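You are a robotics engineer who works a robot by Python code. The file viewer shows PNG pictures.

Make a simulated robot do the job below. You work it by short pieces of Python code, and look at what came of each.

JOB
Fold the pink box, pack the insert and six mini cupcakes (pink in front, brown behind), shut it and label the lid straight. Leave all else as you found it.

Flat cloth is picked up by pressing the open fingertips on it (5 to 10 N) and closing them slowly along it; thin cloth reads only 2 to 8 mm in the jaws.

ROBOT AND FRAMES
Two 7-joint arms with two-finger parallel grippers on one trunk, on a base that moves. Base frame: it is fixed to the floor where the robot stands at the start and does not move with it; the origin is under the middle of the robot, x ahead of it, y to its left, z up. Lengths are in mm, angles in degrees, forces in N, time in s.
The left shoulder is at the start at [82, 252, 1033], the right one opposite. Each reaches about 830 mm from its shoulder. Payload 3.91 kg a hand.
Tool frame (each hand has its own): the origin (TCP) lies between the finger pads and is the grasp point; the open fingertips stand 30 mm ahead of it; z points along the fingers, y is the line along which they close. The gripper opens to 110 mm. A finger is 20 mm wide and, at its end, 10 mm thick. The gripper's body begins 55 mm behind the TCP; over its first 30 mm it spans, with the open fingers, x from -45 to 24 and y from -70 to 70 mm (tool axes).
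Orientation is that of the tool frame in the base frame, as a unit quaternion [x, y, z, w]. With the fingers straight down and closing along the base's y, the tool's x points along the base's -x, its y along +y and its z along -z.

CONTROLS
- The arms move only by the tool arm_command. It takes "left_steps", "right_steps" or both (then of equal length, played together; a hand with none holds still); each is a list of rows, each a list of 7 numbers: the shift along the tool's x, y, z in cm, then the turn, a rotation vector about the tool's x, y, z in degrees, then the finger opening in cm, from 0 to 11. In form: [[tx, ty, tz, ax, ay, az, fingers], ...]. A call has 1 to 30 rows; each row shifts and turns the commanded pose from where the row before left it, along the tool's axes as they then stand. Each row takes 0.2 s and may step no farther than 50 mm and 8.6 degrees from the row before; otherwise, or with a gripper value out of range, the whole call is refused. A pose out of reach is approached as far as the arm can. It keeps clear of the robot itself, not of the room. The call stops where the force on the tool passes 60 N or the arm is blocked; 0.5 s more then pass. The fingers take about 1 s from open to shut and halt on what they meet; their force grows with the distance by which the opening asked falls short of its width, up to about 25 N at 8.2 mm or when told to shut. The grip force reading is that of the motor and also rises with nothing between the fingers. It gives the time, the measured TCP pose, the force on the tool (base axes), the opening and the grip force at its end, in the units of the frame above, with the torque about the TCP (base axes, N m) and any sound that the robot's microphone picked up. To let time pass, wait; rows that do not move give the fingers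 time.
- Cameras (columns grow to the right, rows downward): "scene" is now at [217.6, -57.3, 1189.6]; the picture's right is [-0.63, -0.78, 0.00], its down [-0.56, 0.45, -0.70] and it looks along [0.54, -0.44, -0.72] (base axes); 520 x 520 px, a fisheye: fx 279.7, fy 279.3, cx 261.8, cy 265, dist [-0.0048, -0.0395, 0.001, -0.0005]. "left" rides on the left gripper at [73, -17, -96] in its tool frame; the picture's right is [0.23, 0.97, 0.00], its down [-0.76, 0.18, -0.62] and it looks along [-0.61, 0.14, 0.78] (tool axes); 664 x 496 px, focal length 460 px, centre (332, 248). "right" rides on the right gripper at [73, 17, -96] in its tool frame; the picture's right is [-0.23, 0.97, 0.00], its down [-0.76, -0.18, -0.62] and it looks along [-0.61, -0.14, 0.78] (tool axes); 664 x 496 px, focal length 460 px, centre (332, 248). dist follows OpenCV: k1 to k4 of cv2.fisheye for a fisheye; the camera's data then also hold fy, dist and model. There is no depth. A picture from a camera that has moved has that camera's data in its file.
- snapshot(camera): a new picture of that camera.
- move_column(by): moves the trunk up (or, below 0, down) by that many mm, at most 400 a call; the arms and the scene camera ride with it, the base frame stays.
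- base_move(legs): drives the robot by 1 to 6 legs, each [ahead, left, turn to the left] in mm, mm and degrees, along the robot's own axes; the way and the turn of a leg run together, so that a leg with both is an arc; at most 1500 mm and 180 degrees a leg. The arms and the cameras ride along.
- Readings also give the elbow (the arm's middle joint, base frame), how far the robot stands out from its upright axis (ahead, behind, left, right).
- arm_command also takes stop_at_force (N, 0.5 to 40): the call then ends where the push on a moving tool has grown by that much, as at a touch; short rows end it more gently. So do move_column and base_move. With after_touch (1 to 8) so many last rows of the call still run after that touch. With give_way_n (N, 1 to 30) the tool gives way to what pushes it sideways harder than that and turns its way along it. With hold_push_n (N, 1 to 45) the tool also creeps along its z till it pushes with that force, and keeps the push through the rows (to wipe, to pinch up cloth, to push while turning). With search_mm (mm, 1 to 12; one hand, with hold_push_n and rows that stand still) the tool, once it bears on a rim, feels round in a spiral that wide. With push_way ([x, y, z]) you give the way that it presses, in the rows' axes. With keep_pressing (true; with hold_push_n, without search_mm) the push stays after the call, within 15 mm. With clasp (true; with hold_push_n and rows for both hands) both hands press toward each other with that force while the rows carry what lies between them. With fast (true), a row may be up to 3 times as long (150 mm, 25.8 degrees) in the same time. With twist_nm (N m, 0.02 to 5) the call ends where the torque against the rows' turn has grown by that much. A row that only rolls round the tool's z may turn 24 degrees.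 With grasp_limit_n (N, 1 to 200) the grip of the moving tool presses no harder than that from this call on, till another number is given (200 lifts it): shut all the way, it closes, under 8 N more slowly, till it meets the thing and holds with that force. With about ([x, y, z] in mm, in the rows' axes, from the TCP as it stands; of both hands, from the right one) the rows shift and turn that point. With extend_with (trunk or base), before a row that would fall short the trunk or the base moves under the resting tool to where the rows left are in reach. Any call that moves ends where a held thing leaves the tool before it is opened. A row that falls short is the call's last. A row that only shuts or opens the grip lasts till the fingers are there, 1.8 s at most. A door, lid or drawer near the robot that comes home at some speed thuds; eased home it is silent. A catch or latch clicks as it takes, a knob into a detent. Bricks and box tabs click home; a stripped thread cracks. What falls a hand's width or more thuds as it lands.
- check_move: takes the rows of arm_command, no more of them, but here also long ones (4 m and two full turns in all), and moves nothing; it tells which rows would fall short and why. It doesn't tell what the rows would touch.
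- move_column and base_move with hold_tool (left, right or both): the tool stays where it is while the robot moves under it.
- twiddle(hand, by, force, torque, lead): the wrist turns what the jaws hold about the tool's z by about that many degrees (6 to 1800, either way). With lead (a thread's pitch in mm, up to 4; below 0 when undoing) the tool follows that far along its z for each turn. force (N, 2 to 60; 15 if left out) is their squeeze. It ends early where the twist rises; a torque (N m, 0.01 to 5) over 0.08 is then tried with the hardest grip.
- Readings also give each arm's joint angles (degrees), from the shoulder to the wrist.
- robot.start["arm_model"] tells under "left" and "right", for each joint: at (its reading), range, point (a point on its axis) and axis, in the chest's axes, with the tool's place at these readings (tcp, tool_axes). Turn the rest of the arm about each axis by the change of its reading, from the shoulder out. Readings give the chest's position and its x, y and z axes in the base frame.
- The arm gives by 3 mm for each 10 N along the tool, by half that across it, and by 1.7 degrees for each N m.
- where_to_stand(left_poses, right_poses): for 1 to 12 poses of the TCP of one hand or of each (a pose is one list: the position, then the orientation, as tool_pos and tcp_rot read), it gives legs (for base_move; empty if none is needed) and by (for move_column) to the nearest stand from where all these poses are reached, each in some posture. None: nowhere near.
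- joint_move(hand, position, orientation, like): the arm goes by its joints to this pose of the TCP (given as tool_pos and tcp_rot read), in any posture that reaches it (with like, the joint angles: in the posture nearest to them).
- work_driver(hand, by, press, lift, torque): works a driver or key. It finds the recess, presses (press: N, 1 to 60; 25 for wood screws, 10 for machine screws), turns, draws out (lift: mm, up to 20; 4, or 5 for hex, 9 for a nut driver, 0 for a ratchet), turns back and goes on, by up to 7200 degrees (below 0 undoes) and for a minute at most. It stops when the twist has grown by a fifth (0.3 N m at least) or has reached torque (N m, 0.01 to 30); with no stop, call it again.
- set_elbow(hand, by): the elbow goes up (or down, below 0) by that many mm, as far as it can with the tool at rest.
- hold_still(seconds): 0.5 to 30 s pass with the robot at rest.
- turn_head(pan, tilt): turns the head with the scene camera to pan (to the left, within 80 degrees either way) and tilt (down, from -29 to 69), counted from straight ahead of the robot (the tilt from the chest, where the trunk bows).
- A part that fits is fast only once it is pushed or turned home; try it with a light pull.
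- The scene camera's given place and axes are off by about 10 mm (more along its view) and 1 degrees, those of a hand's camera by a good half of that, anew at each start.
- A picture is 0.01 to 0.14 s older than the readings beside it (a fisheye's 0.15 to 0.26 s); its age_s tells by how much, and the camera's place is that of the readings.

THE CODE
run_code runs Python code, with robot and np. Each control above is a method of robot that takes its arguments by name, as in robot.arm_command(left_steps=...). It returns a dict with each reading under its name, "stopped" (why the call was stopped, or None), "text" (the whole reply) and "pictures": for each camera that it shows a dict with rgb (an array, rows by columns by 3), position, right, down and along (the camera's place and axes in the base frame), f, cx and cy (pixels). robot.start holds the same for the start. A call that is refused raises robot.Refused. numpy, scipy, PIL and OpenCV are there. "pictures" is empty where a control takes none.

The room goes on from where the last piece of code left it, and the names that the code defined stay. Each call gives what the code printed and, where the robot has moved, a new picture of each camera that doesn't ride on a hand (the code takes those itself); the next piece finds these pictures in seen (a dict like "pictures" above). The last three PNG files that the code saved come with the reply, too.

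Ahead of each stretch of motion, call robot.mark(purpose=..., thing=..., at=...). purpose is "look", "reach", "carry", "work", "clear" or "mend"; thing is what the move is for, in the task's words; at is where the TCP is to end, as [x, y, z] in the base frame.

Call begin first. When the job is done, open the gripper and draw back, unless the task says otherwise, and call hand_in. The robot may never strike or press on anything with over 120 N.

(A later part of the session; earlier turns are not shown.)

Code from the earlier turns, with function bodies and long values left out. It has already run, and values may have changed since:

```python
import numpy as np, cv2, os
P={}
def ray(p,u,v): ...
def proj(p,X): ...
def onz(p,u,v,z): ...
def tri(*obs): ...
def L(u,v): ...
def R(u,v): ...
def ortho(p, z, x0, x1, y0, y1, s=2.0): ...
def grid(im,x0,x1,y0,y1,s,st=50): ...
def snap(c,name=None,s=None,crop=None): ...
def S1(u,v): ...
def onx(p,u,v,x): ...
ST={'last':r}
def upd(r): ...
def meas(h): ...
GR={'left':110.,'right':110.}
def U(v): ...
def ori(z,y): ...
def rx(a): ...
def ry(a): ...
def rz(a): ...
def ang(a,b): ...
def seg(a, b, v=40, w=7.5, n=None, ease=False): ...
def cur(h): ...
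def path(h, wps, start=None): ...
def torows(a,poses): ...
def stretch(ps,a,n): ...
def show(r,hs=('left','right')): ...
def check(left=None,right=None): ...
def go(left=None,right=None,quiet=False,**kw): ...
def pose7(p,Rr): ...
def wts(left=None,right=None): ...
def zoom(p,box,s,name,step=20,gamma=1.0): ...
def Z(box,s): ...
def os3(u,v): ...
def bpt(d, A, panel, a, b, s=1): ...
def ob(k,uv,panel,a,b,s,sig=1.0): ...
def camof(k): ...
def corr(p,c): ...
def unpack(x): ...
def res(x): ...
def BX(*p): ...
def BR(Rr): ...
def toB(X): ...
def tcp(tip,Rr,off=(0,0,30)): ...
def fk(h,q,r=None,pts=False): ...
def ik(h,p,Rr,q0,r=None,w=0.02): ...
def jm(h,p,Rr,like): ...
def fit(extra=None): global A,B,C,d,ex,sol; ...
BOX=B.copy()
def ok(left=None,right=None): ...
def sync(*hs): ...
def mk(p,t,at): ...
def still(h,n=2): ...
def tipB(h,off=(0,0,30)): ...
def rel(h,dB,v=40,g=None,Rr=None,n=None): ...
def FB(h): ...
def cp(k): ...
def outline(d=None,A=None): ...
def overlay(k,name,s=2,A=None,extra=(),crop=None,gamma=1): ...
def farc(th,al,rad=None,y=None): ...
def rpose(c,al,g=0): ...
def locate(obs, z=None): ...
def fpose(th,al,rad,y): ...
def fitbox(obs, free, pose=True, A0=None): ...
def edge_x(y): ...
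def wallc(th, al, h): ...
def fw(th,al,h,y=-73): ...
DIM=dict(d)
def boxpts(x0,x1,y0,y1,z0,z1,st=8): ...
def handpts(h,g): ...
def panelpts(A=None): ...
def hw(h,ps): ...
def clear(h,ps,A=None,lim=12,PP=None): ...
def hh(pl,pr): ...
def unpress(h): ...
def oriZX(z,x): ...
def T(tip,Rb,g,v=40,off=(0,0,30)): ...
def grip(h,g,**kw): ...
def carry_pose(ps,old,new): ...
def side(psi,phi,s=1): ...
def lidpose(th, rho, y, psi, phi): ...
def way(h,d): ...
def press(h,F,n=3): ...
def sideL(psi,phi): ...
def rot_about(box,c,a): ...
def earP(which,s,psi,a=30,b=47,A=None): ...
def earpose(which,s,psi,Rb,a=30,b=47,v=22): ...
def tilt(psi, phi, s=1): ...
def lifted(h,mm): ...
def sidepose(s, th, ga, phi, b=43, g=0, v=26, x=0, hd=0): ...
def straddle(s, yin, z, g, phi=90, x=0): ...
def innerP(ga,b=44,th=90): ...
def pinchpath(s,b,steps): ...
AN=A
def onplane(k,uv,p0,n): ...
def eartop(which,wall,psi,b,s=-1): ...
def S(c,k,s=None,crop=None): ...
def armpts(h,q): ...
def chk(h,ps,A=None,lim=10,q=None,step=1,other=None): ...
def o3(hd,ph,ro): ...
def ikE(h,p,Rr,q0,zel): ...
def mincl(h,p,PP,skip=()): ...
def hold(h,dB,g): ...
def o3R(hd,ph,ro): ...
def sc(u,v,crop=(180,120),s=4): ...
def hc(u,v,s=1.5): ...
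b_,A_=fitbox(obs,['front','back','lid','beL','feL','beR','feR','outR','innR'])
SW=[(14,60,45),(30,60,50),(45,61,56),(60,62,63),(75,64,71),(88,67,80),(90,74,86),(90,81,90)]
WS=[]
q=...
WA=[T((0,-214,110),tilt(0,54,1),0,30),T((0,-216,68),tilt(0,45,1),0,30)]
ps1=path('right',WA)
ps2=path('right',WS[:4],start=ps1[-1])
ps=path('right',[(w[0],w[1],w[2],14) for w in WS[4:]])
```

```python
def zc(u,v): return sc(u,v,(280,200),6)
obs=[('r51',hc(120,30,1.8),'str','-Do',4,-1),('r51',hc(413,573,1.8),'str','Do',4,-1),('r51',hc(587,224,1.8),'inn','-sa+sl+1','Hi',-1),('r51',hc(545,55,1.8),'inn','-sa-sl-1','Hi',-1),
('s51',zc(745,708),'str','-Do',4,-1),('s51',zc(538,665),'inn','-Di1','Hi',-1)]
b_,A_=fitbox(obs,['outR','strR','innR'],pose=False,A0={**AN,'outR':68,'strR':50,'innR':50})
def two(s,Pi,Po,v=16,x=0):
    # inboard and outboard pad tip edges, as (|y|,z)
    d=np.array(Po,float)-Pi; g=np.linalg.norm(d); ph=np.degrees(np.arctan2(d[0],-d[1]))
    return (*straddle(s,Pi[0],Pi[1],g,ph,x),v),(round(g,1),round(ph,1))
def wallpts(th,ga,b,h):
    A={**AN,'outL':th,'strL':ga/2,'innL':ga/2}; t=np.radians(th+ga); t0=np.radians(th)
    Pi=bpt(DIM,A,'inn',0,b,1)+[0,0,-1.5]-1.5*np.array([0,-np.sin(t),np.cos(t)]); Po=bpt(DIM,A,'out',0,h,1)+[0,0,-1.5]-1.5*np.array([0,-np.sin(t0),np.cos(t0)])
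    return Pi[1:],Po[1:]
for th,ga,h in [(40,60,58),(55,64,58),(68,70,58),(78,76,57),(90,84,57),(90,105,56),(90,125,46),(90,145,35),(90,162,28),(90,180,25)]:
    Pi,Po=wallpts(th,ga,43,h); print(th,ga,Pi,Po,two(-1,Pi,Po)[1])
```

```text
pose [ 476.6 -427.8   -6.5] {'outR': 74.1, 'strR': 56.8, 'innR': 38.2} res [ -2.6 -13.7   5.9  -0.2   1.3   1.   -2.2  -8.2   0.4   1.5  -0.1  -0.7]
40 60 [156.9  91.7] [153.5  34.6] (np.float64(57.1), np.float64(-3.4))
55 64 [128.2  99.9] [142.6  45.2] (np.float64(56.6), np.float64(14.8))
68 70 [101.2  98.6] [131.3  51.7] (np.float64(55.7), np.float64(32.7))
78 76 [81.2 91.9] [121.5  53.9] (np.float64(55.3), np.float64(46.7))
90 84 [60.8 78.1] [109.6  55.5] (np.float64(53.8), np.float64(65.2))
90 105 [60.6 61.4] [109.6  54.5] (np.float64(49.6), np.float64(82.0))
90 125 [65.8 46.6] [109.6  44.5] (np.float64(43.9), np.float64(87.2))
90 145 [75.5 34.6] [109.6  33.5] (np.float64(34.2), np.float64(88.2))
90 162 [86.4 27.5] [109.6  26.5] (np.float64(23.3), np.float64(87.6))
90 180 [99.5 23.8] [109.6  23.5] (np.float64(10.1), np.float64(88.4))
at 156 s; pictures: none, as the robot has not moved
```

```python
sync('right')
WR=[T((0,-78,110),tilt(0,82,1),0,30),T((0,-125,130),tilt(0,68,1),14,35),(*straddle(-1,168,127,40,54),35),(*straddle(-1,188,102,54,45),30),(*straddle(-1,176,88,54,43),25)]
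W2=[(*straddle(-1,152,92,54,40),22),(*straddle(-1,127,98,54,37),22),(*straddle(-1,101,97,54,37),20)]
for th,ga,h in [(78,76,57),(90,84,57)]:
    Pi,Po=wallpts(th,ga,42,h); W2.append(two(-1,Pi,Po,14)[0])
q=chk('right',WR,{**AN,'outR':34,'strR':30,'innR':30},other=cur('left'))
for w,(th,ga) in zip(W2,[(42,60),(55,64),(68,70),(78,76),(90,84)]):
    q=chk('right',[w],{**AN,'outR':th,'strR':ga/2,'innR':ga/2,'beR':90,'feR':90},q=q,other=cur('left'))
ps1=path('right',WR); ps2=path('right',W2,start=ps1[-1]); print(len(ps1),len(ps2),ok(right=ps1+ps2))
```

```text
0 [ -0. -78. 110.] {} zmin 109 q [128, 47, -81, 112, -80, 92, -111] 0.0 elb [298, -790, 1056] wr [464, -536, 1111] ('hh', 56)
1 [   0. -125.  130.] {} zmin 124 q [124, 61, -76, 112, -72, 85, -123] 0.0 elb [236, -840, 1043] wr [453, -634, 1117] ('hh', 131)
2 [  -0. -184.  115.] {} zmin 98 q [117, 74, -75, 108, -61, 77, -143] 0.0 elb [167, -872, 1028] wr [441, -739, 1076] ('hh', 208)
3 [  -0. -207.   83.] {} zmin 57 q [110, 79, -76, 104, -52, 70, -158] 0.0 elb [141, -879, 1019] wr [436, -788, 1021] ('hh', 236)
4 [   0. -194.   68.] {'fing-innR': 5} zmin 41 q [108, 78, -77, 105, -51, 67, -160] 0.0 elb [144, -878, 1014] wr [437, -781, 1001] ('hh', 231)
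0 [   0. -169.   71.] {'fing-innR': 2} zmin 43 q [107, 77, -77, 106, -49, 63, -159] 0.0 elb [151, -876, 1010] wr [438, -763, 996] ('hh', 208)
0 [   0. -143.   76.] {'fing-innR': 2} zmin 47 q [106, 75, -77, 108, -48, 60, -158] 0.0 elb [160, -873, 1007] wr [441, -745, 992] ('hh', 183)
0 [   0. -117.   75.] {'fing-outR': 4, 'fing-innR': 2} zmin 46 q [107, 72, -78, 110, -50, 57, -154] 0.0 elb [174, -868, 1003] wr [444, -719, 991] ('hh', 160)
0 [   0. -102.   73.] {'fing-outR': 3, 'fing-innR': 2} zmin 47 q [113, 68, -80, 113, -62, 60, -141] 0.0 elb [197, -859, 1010] wr [448, -680, 1015] ('hh', 146)
0 [ -0. -86.  67.] {'fing-feR': 6, 'fing-beR': 7, 'fing-outR': 3, 'fing-innR': 2} zmin 51 q [121, 59, -85, 114, -77, 72, -122] 0.0 elb [248, -832, 1029] wr [456, -606, 1049] ('hh', 99)
9 11 True
at 156 s; pictures: scene
```

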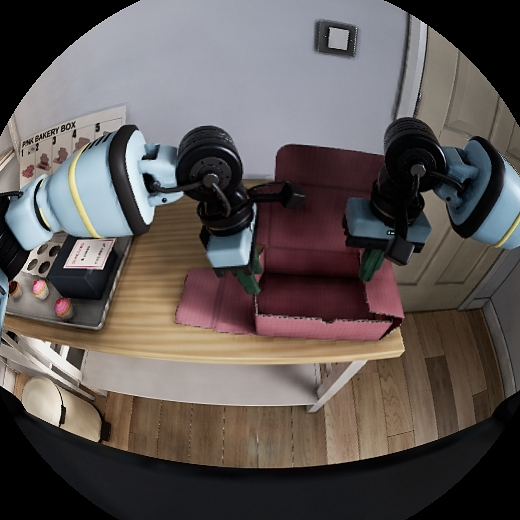

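```python
WR=[T((0,-76,112),tilt(0,82,1),0,30),T((0,-125,136),tilt(0,68,1),10,35),(*straddle(-1,170,134,34,55),35),(*straddle(-1,190,104,54,46),30),(*straddle(-1,180,88,54,43),25)]
ps1=path('right',WR)
if ok(right=ps1):
    mk('mend','pink box: right side wall, new hold with two fingers',WR[-1][0])
    r=go(right=ps1); print(tipB('left'),FB('left'),tipB('right'),FB('right'))
    S('right','r52'); S('scene','s52',4,(180,120,480,360))
    A={**AN,'outR':34,'strR':30,'innR':30,'beR':86,'feR':86,'back':89}
    overlay('r52','o1',1.5,A); overlay('s52','o2',6,A,crop=(300,200,460,350))
```

```text
t 158.1 stopped: None
  left [ 488.7 -307.9  870.2] z [-0.02, -0.23, -0.97] y [-0.99, 0.12, -0.0] F [-2.6, 3.1, 18.1] w 29.0 gf 0.0
  right [ 452.3 -644.9  869. ] z [0.07, 0.73, -0.68] y [0.08, 0.67, 0.73] F [-1.1, -0.2, -0.3] w 53.9 gf 0.0
  > right joints allow a turn about the tool's z of: [340.0, -10.0]
  > stops so far: 1, the hardest at 61 N
[ -1.5 113.6  58. ] [-2.9  2.8 18.1] [   0.1 -196.5   65.6] [-1.1 -0.3 -0.3]
at 158 s; pictures: scene, s52.png, o1.png, o2.png
```

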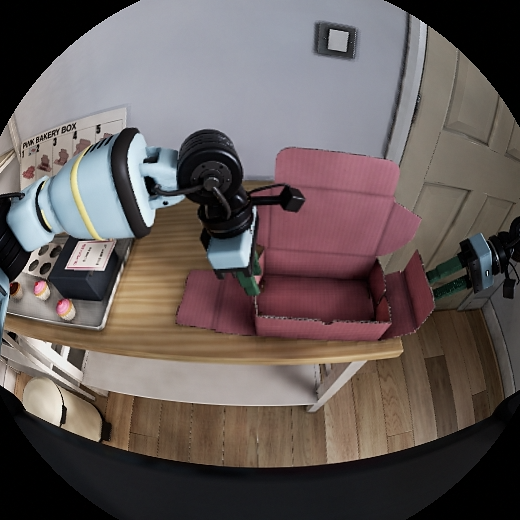

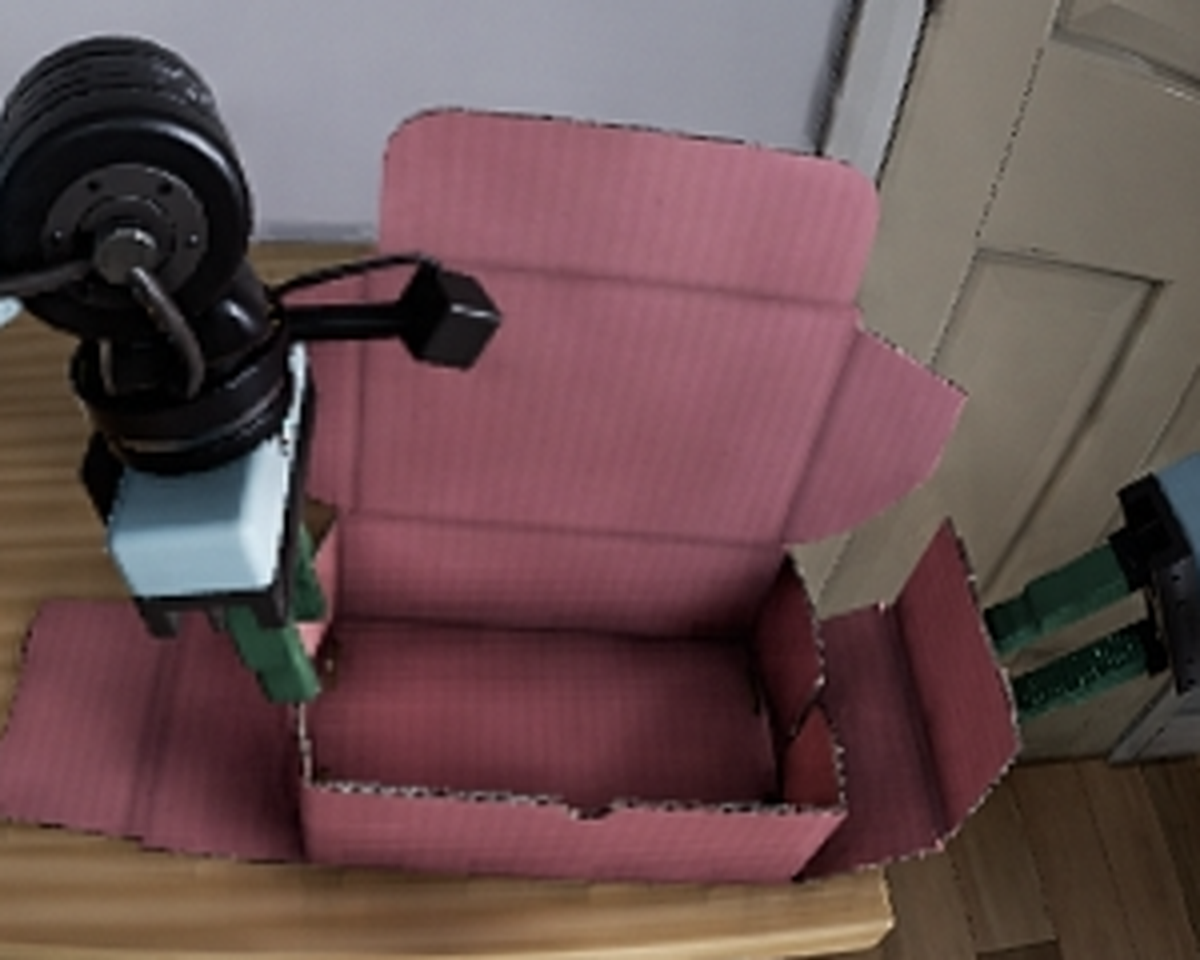

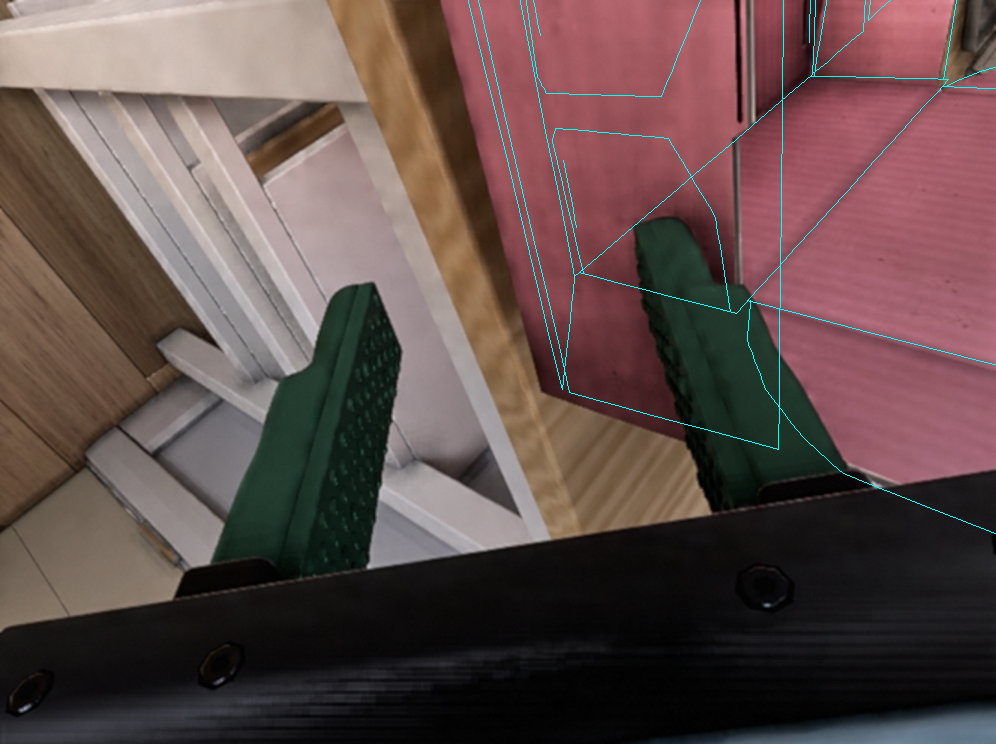

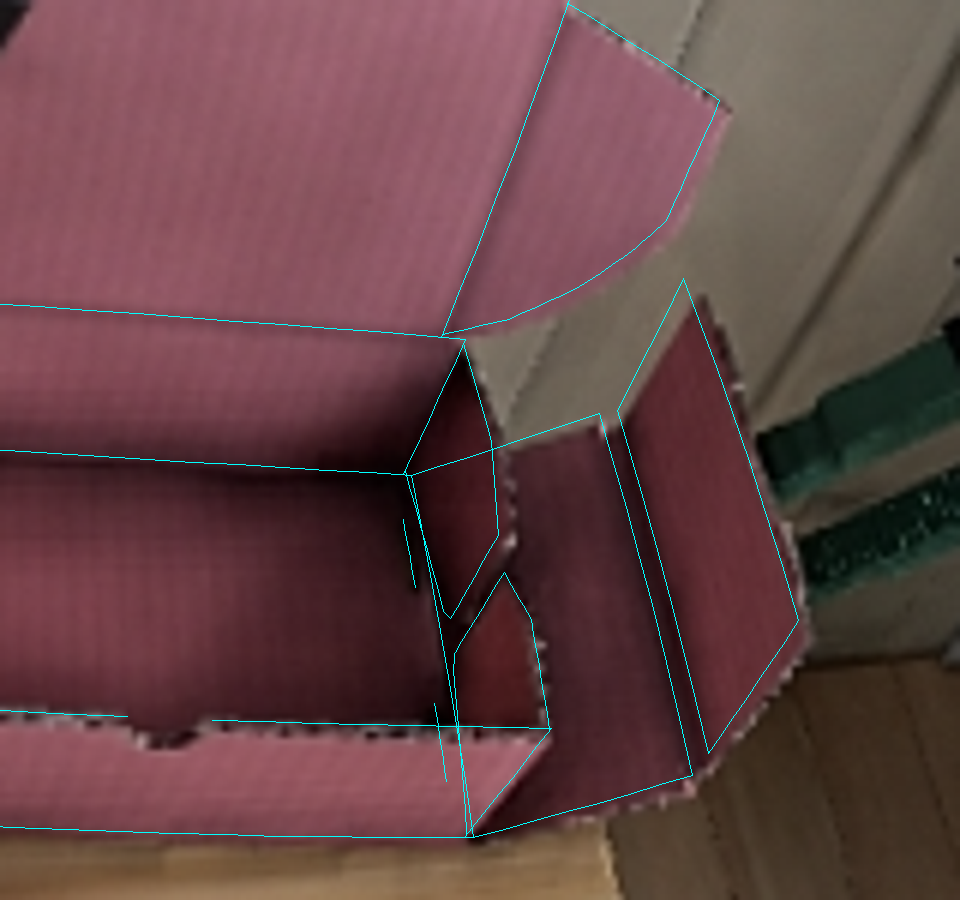

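```python
sync('right')
W2=[(*straddle(-1,166,81,54,43),22),(*straddle(-1,146,89,54,40),22),(*straddle(-1,125,94,54,37),22),(*straddle(-1,101,95,54,37),20)]
for th,ga,h in [(78,77,56),(89,84,56)]:
    Pi,Po=wallpts(th,ga,42,h); W2.append(two(-1,Pi,Po,12)[0])
ps=path('right',W2)
if ok(right=ps):
    mk('work','pink box: roll the right side wall over the ears',W2[-1][0])
    r=go(right=ps); print(tipB('left'),FB('left'),tipB('right'),FB('right'),tipB('right',(0,27,30)),tipB('right',(0,-27,30)))
    S('right','r53'); S('scene','s53',4,(180,120,480,360))
    A={**AN,'outR':89,'strR':42,'innR':42,'beR':90,'feR':90,'back':89}
    overlay('r53','o1',1.8,A); overlay('s53','o2',6,A,crop=(280,200,440,350))
```

```text
t 160.4 stopped: None
  left [ 488.8 -308.   870.1] z [-0.02, -0.23, -0.97] y [-0.99, 0.12, -0.01] F [-1.5, 3.9, 18.9] w 28.9 gf 0.0
  right [ 465.8 -527.6  876.4] z [0.06, 0.46, -0.89] y [0.11, 0.88, 0.46] F [-0.4, 0.0, 0.7] w 54.0 gf 0.4
  > right joints allow a turn about the tool's z of: [300.0, -50.0]
  > stops so far: 1, the hardest at 61 N
[ -1.2 113.5  57.9] [-1.9  3.7 18.9] [  0.6 -86.6  66.8] [-0.4 -0.   0.7] [  0.8 -62.6  79.2] [   0.5 -110.6   54.3]
at 160 s; pictures: scene, s53.png, o1.png, o2.png
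```

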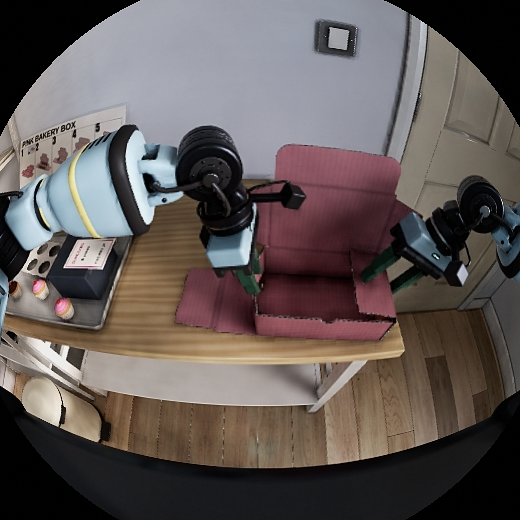

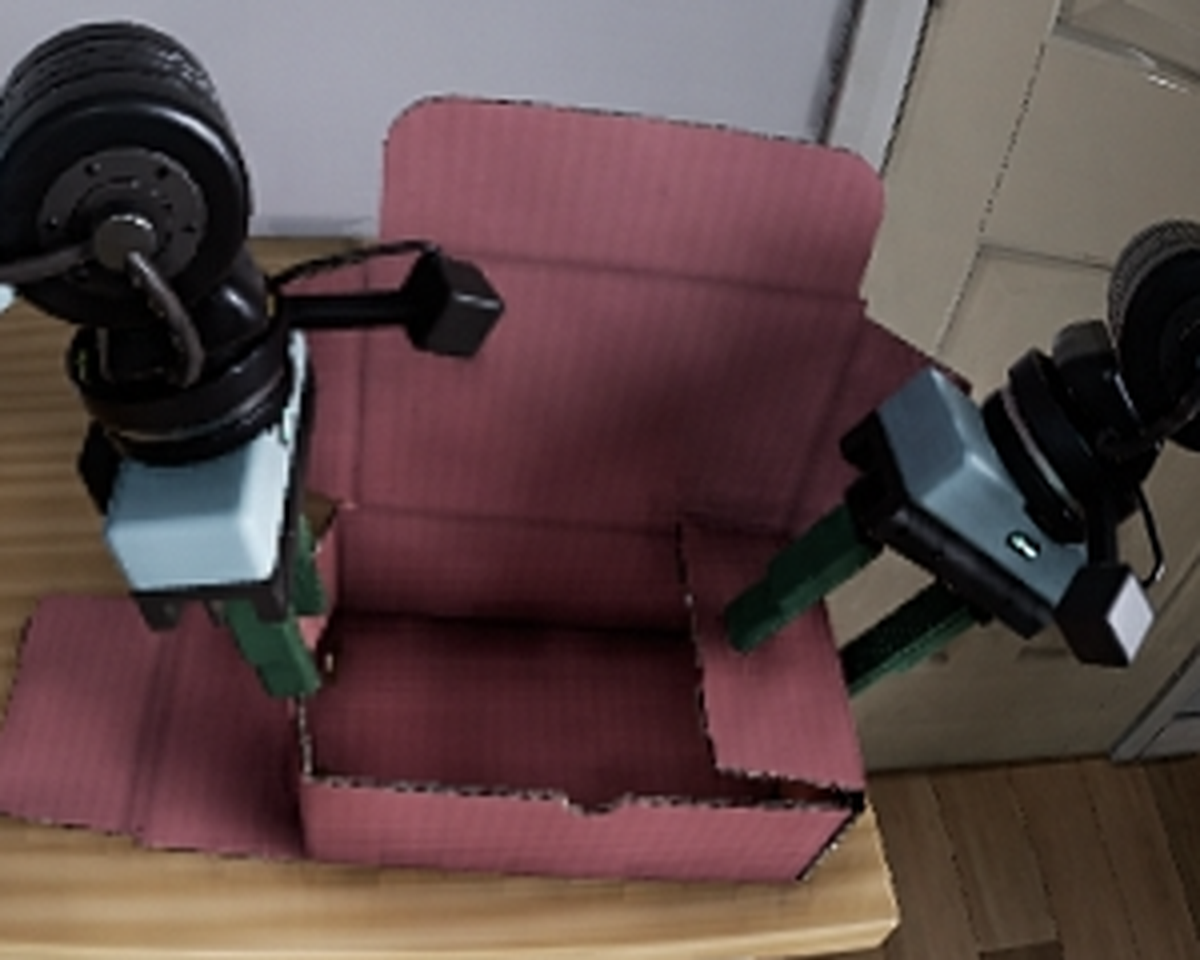

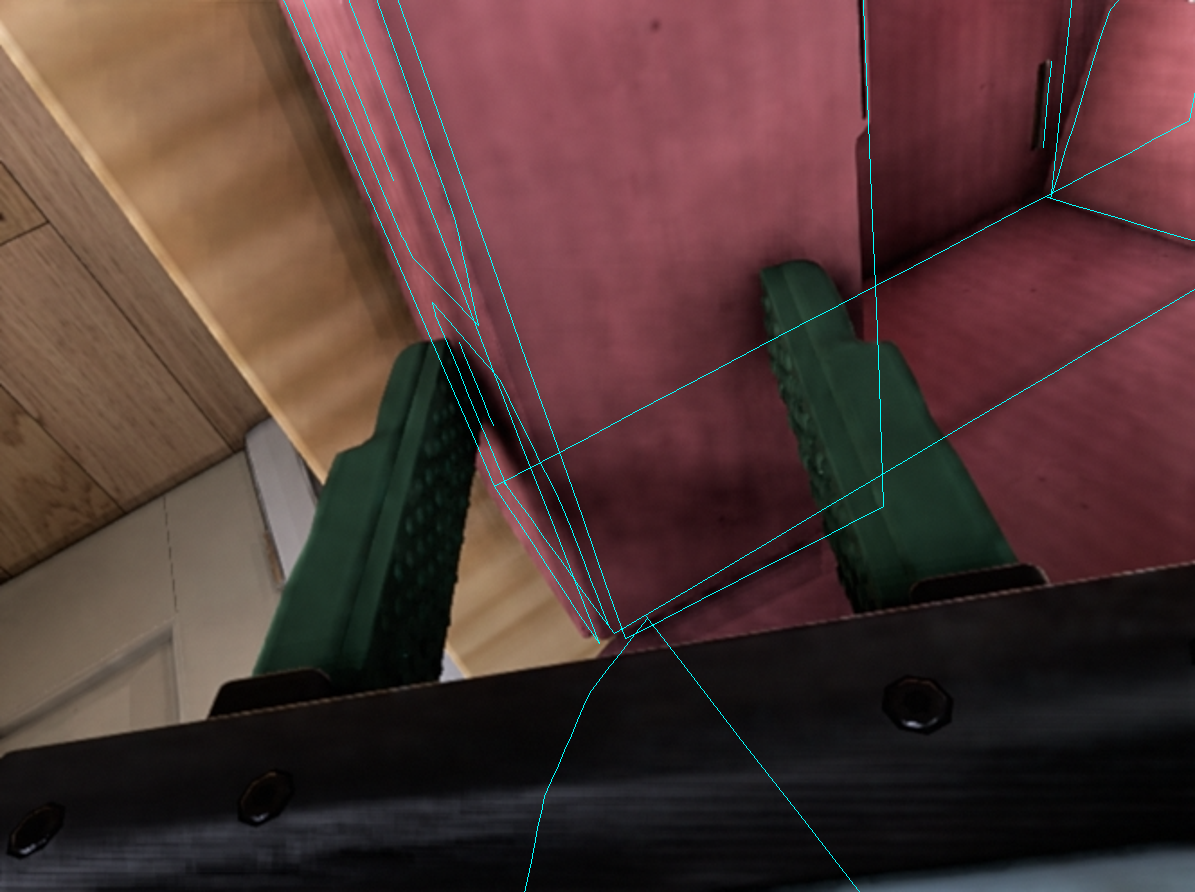

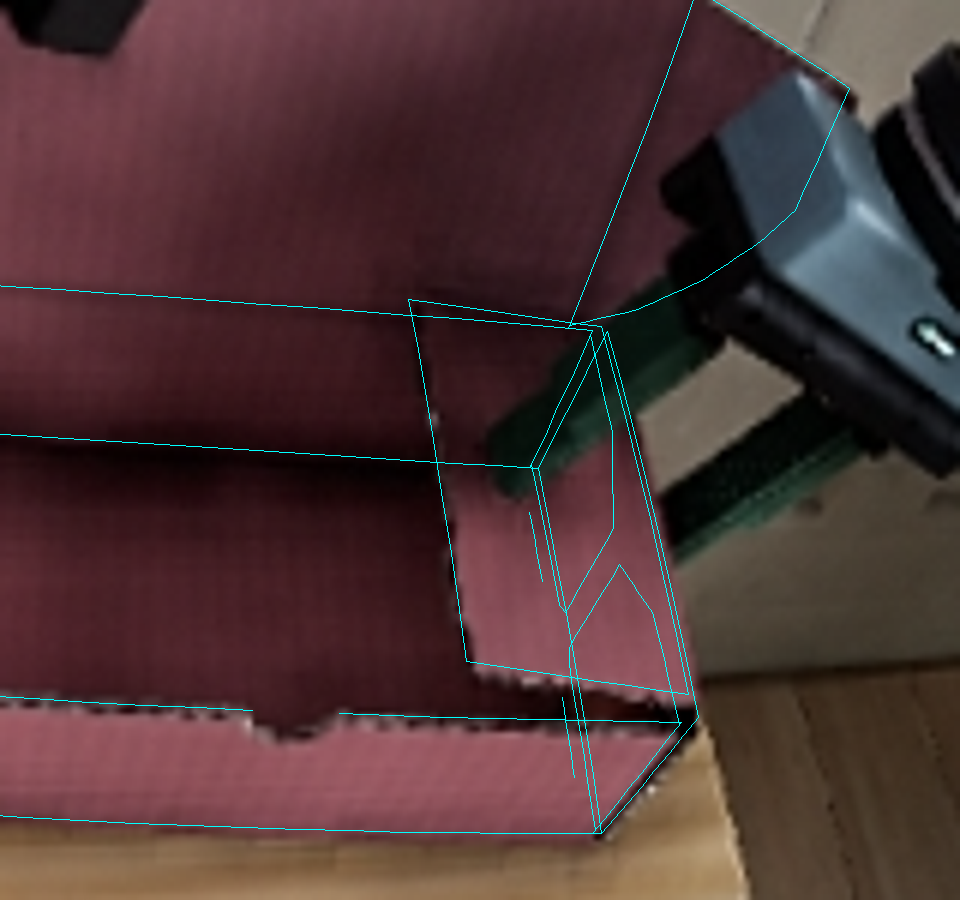

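```python
sync('right')
W3=[]
for th,ga,h in [(90,95,56),(90,107,55),(90,125,46),(90,145,35)]:
    Pi,Po=wallpts(th,ga,43,h); Po[0]-=0.4; W3.append(two(-1,Pi,Po,7)[0])
ps=path('right',W3); print(len(ps))
if ok(right=ps):
    mk('work','pink box: roll the right inner wall down',W3[-1][0])
    r=go(right=ps,stop_at_force=12); print(tipB('left'),FB('left'),tipB('right'),FB('right'))
    S('right','r54'); S('scene','s54',4,(180,120,480,360))
    A={**AN,'outR':90,'strR':72,'innR':73,'beR':90,'feR':90,'back':89}
    overlay('r54','o1',1.8,A)
```

```text
8
t 162.6 stopped: stopped in row 8 (right hand): the force on the tool changed by as much as was asked; the commanded pose now lies on the row's line, as far along as the tool got
  left [ 490.3 -306.8  872.4] z [-0.02, -0.23, -0.97] y [-0.99, 0.12, -0.01] F [-0.8, 0.8, 5.9] w 30.8 gf 0.1
  right [ 465.6 -517.7  859.8] z [0.0, 0.03, -1.0] y [0.11, 0.99, 0.03] F [-0.5, -3.2, 0.9] w 34.9 gf 2.9
  > right joints allow a turn about the tool's z of: [280.0, -60.0]
  > stops so far: 1, the hardest at 61 N
  > stopped in row 8 (right hand): the force on the tool changed by as much as was asked; the commanded pose now lies on the row's line, as far along as the tool got
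[  0.2 114.9  60.2] [-0.9  0.7  5.9] [ -0.9 -89.6  46.8] [-0.1 -3.2  0.9]
at 163 s; pictures: scene, r54.png, s54.png, o1.png
```

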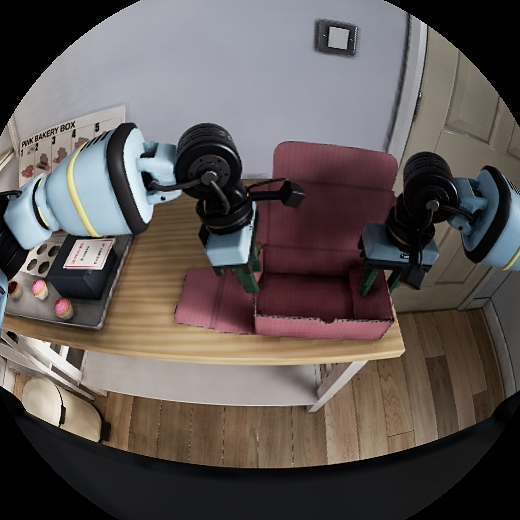

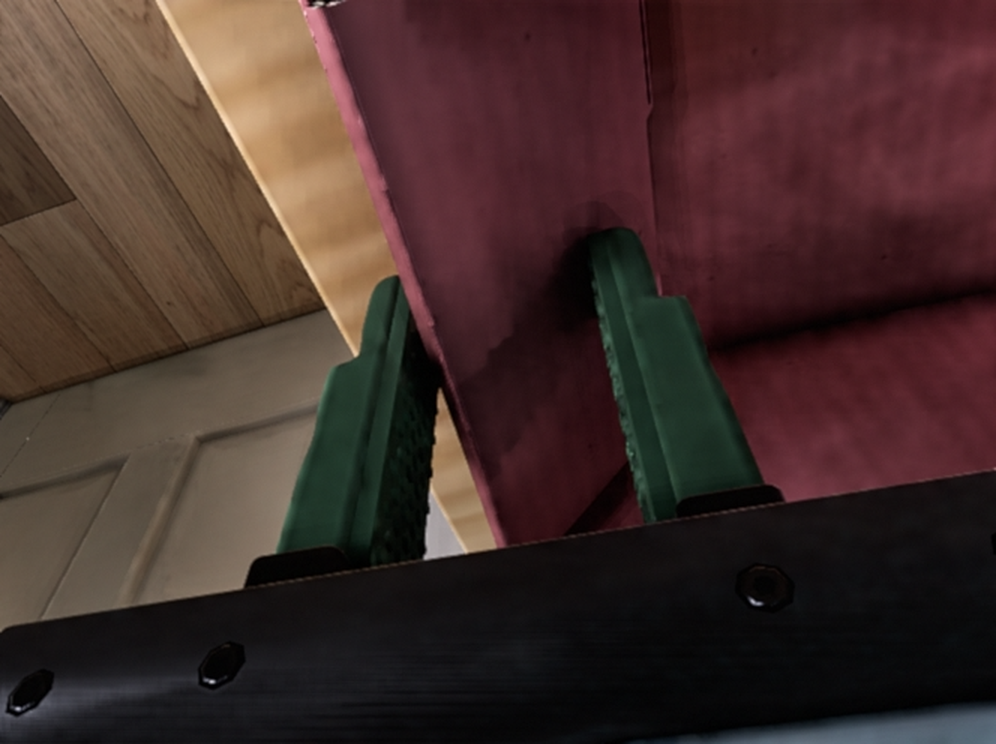

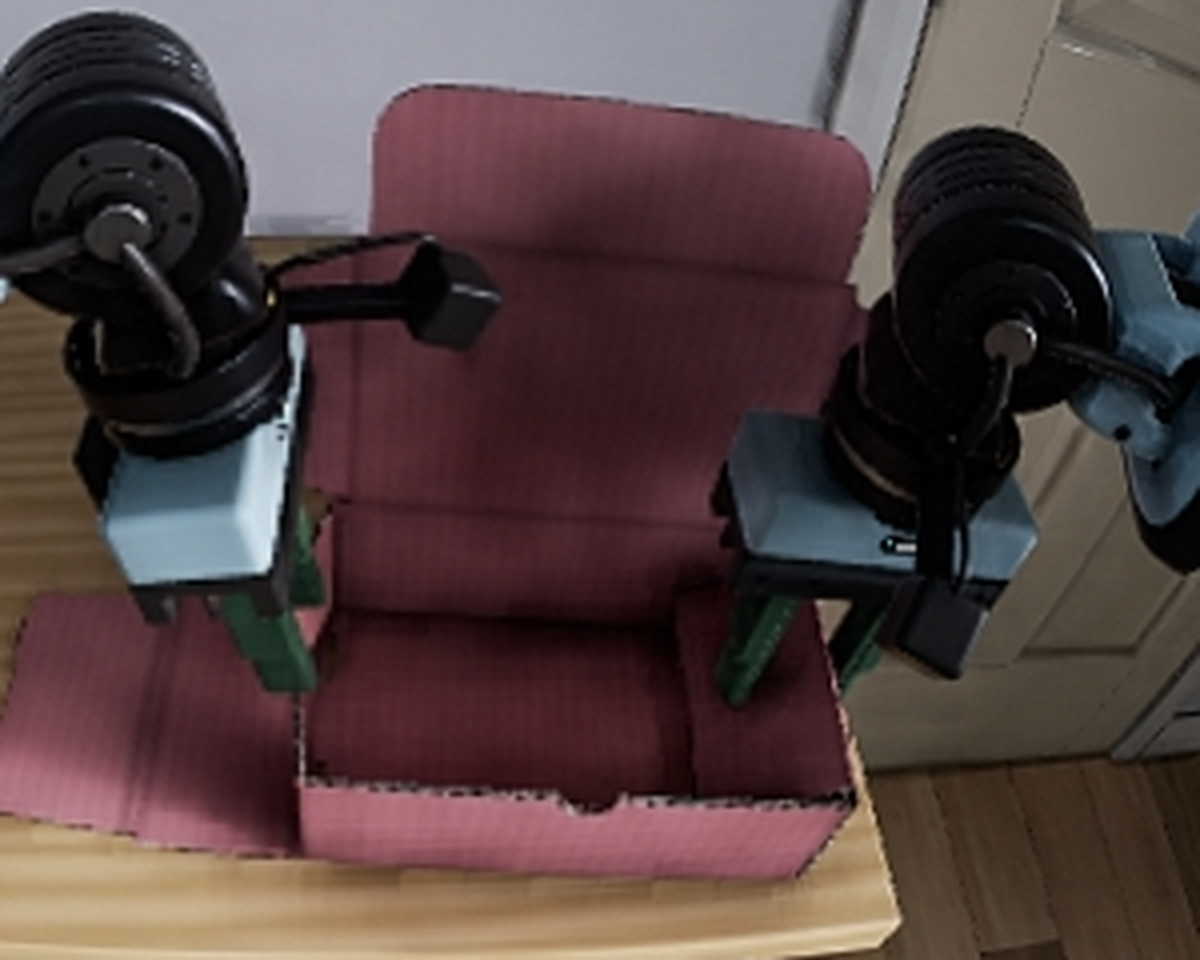

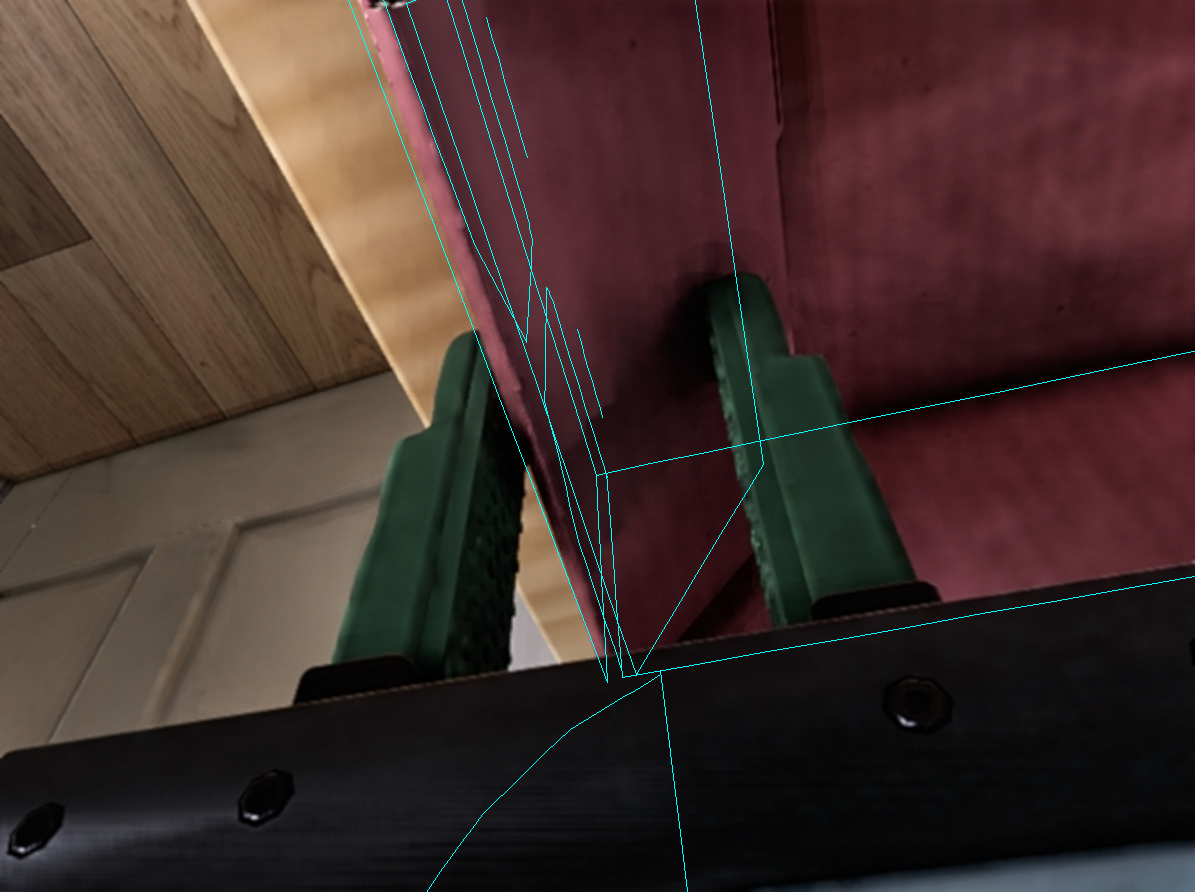

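```python
S('left','l54')
overlay('l54','o1',1.8,{**AN,'back':87.5,'front':88.5})
zoom(P['r54'],(180,0,500,380),3.2,'o2',gamma=0.6)
zoom(P['s54'],(330,240,420,350),9,'o3',step=10,gamma=0.6)
print(ST['last']['text'])
```

```text
time: 162.6
left_tool_pos: [490.3, -306.8, 872.4]
left_tcp_rot: [-0.658, 0.744, -0.081, -0.083]
left_wrist_force: [-0.8, 0.8, 5.9]
left_ft_torque: [-0.03, -0.05, 0.02]
left_gripper_width: 30.8
left_gripper_force: 0.1
left_joint angles: [125.9, 22.3, -88.5, 99.3, -84.3, 79.1, -17.8]
left_elbow: [409.9, 33.7, 1048.1]
right_tool_pos: [465.6, -517.7, 859.8]
right_tcp_rot: [0.055, 0.998, 0.017, 0.0]
right_wrist_force: [-0.5, -3.2, 0.9]
right_ft_torque: [-0.1, 0.0, -0.04]
right_gripper_width: 34.9
right_gripper_force: 2.9
right_joint angles: [126.4, 46.6, -90.3, 112.9, -87.1, 89.0, -109.9]
right_elbow: [305.4, -785.8, 1045.1]
right joints allow a turn about the tool's z of: [280.0, -60.0]
trunk travel left (down, up): [-295.0, 220.0]
robot x, y, heading: [-7.1, -298.6, -2.6]
stands out: [555.0, 317.0, 409.0, 537.0]
chest position: [56.8, -303.0, 1045.2]
chest axes: [[0.8294, -0.0358, -0.5575], [0.0433, 0.9991, 0.0002], [0.557, -0.0243, 0.8302]]
head pan, tilt: [0.0, 50.0]
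stops so far: 1, the hardest at 61 N
stopped in row 8 (right hand): the force on the tool changed by as much as was asked; the commanded pose now lies on the row's line, as far along as the tool got
at 163 s; pictures: o1.png, o2.png, o3.png
```

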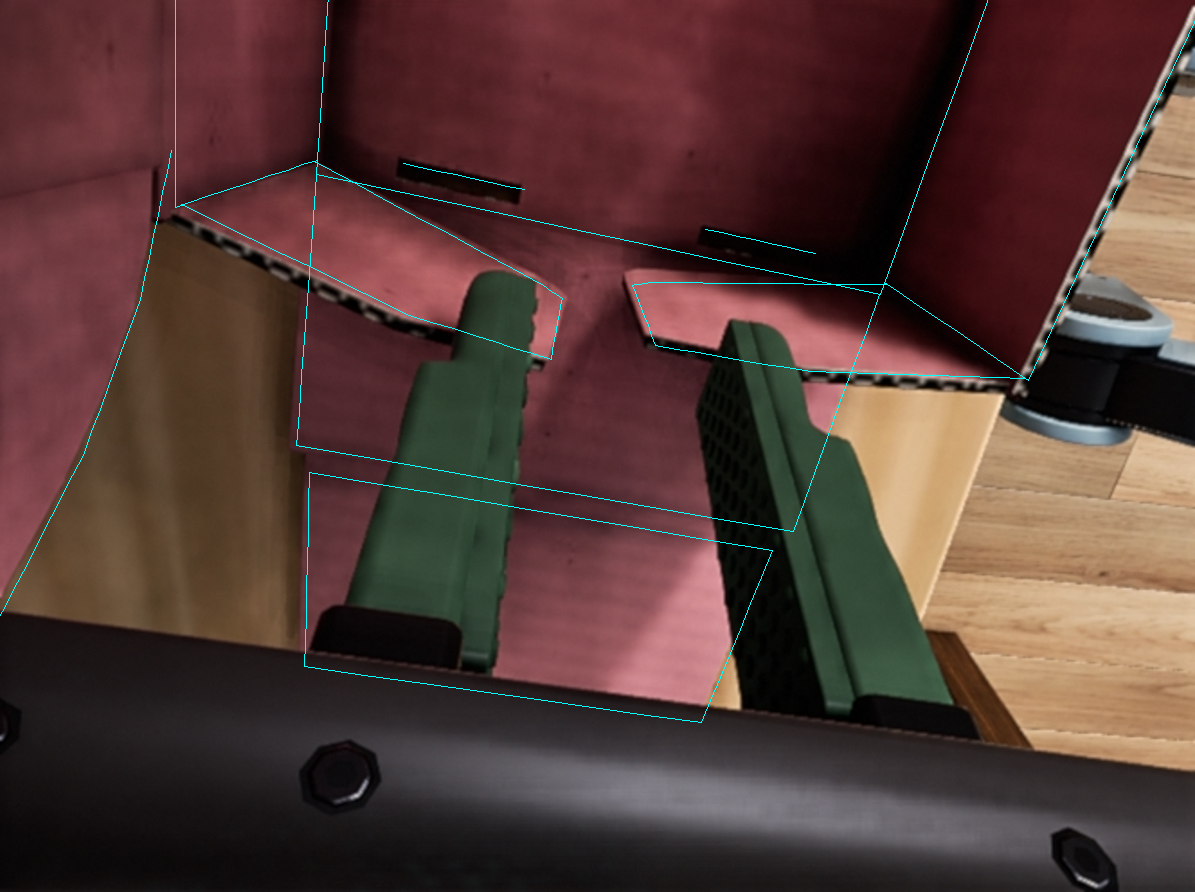

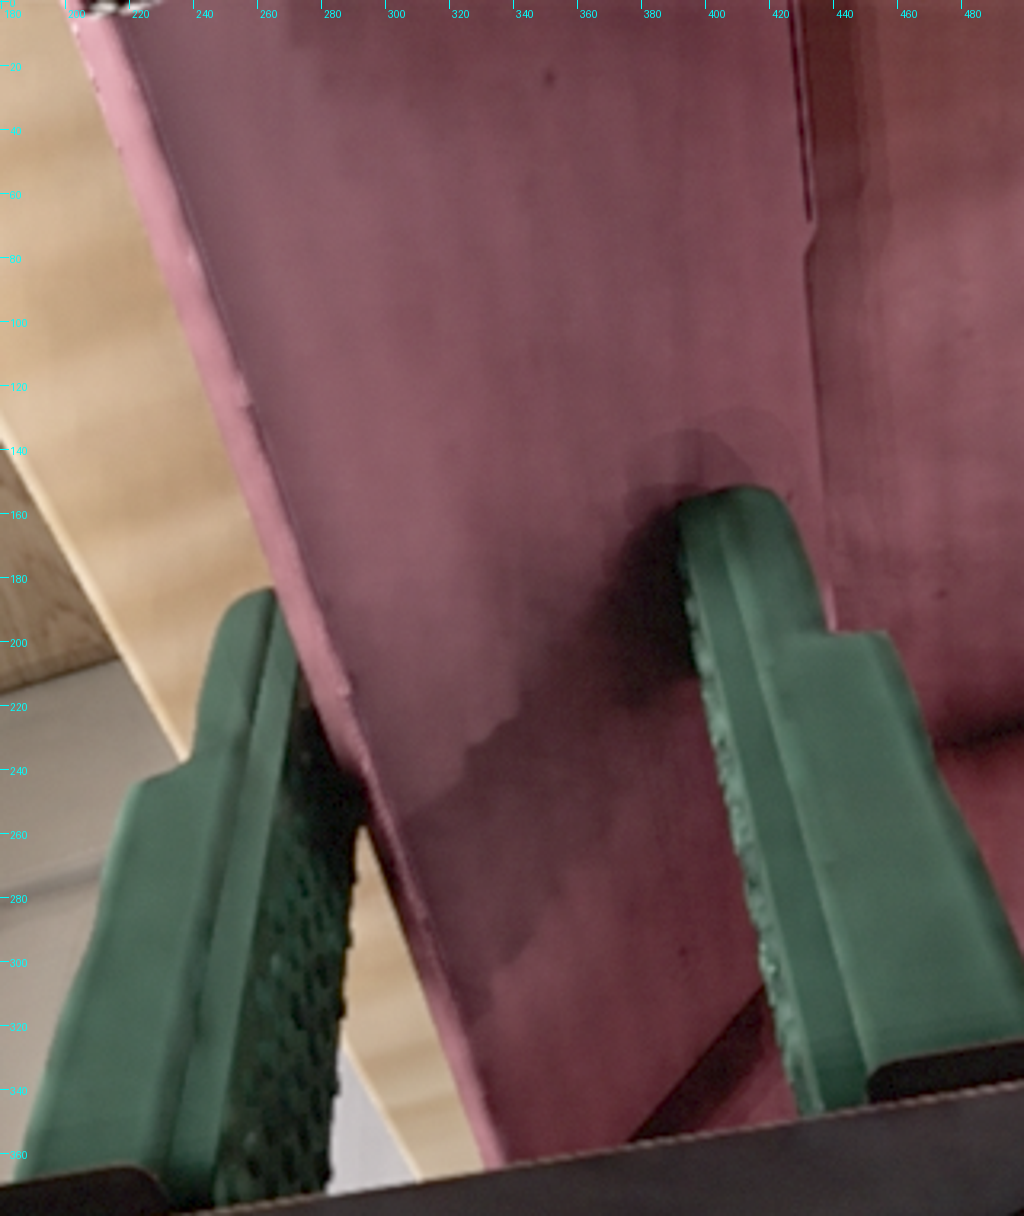

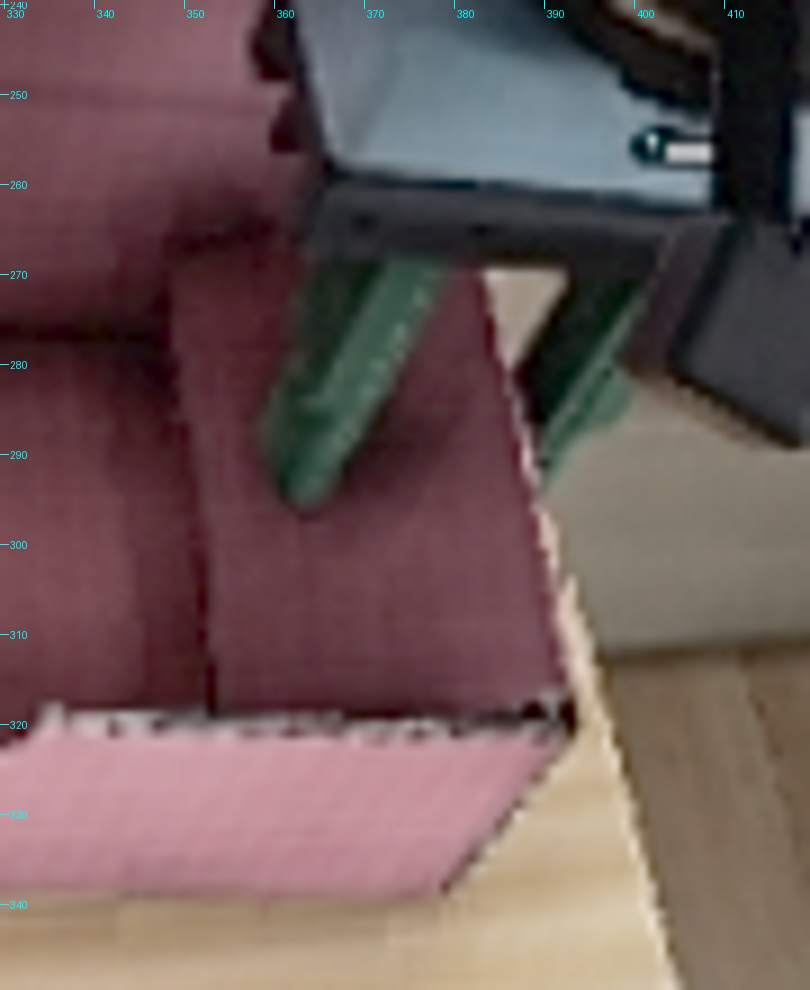

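```python
BOX[:2]+=rz(BOX[3]).apply([0,1.5,0])[:2]
sync('right'); GR['right']=34.9
print(tipB('right',(0,17.4,30)),tipB('right',(0,-17.4,30)))
ps=[straddle(-1,109.0-g,z,g,90) for g,z in [(31.5,43),(28,40),(24.5,37.5),(21,35.5),(17.5,34),(14,33),(10.5,32.5)]]
ps.append((ps[-1][0],ps[-1][1],0))
if ok(right=ps):
    mk('work','pink box: press the right inner wall out against the ears',ps[-1][0])
    r=go(right=ps); print(tipB('left'),FB('left'),tipB('right'),FB('right'))
    S('right','r55'); S('scene','s55',4,(180,120,480,360))
```

```text
[ -0.9 -73.7  47.4] [  -0.8 -108.4   46.2]
t 164.2 stopped: None
  left [ 489.8 -306.7  872.7] z [-0.02, -0.23, -0.97] y [-0.99, 0.12, -0.01] F [-0.5, 0.7, 6.6] w 31.4 gf 0.6
  right [ 466.3 -525.3  849. ] z [0.01, 0.01, -1.0] y [0.12, 0.99, 0.01] F [1.7, 4.2, 5.5] w 14.5 gf 20.0
  > right joints allow a turn about the tool's z of: [280.0, -60.0]
  > stops so far: 1, the hardest at 61 N
[ -0.3 113.4  60.5] [-0.6  0.6  6.6] [  0.9 -99.2  36. ] [1.2 4.4 5.5]
at 165 s; pictures: scene, r55.png, s55.png
```

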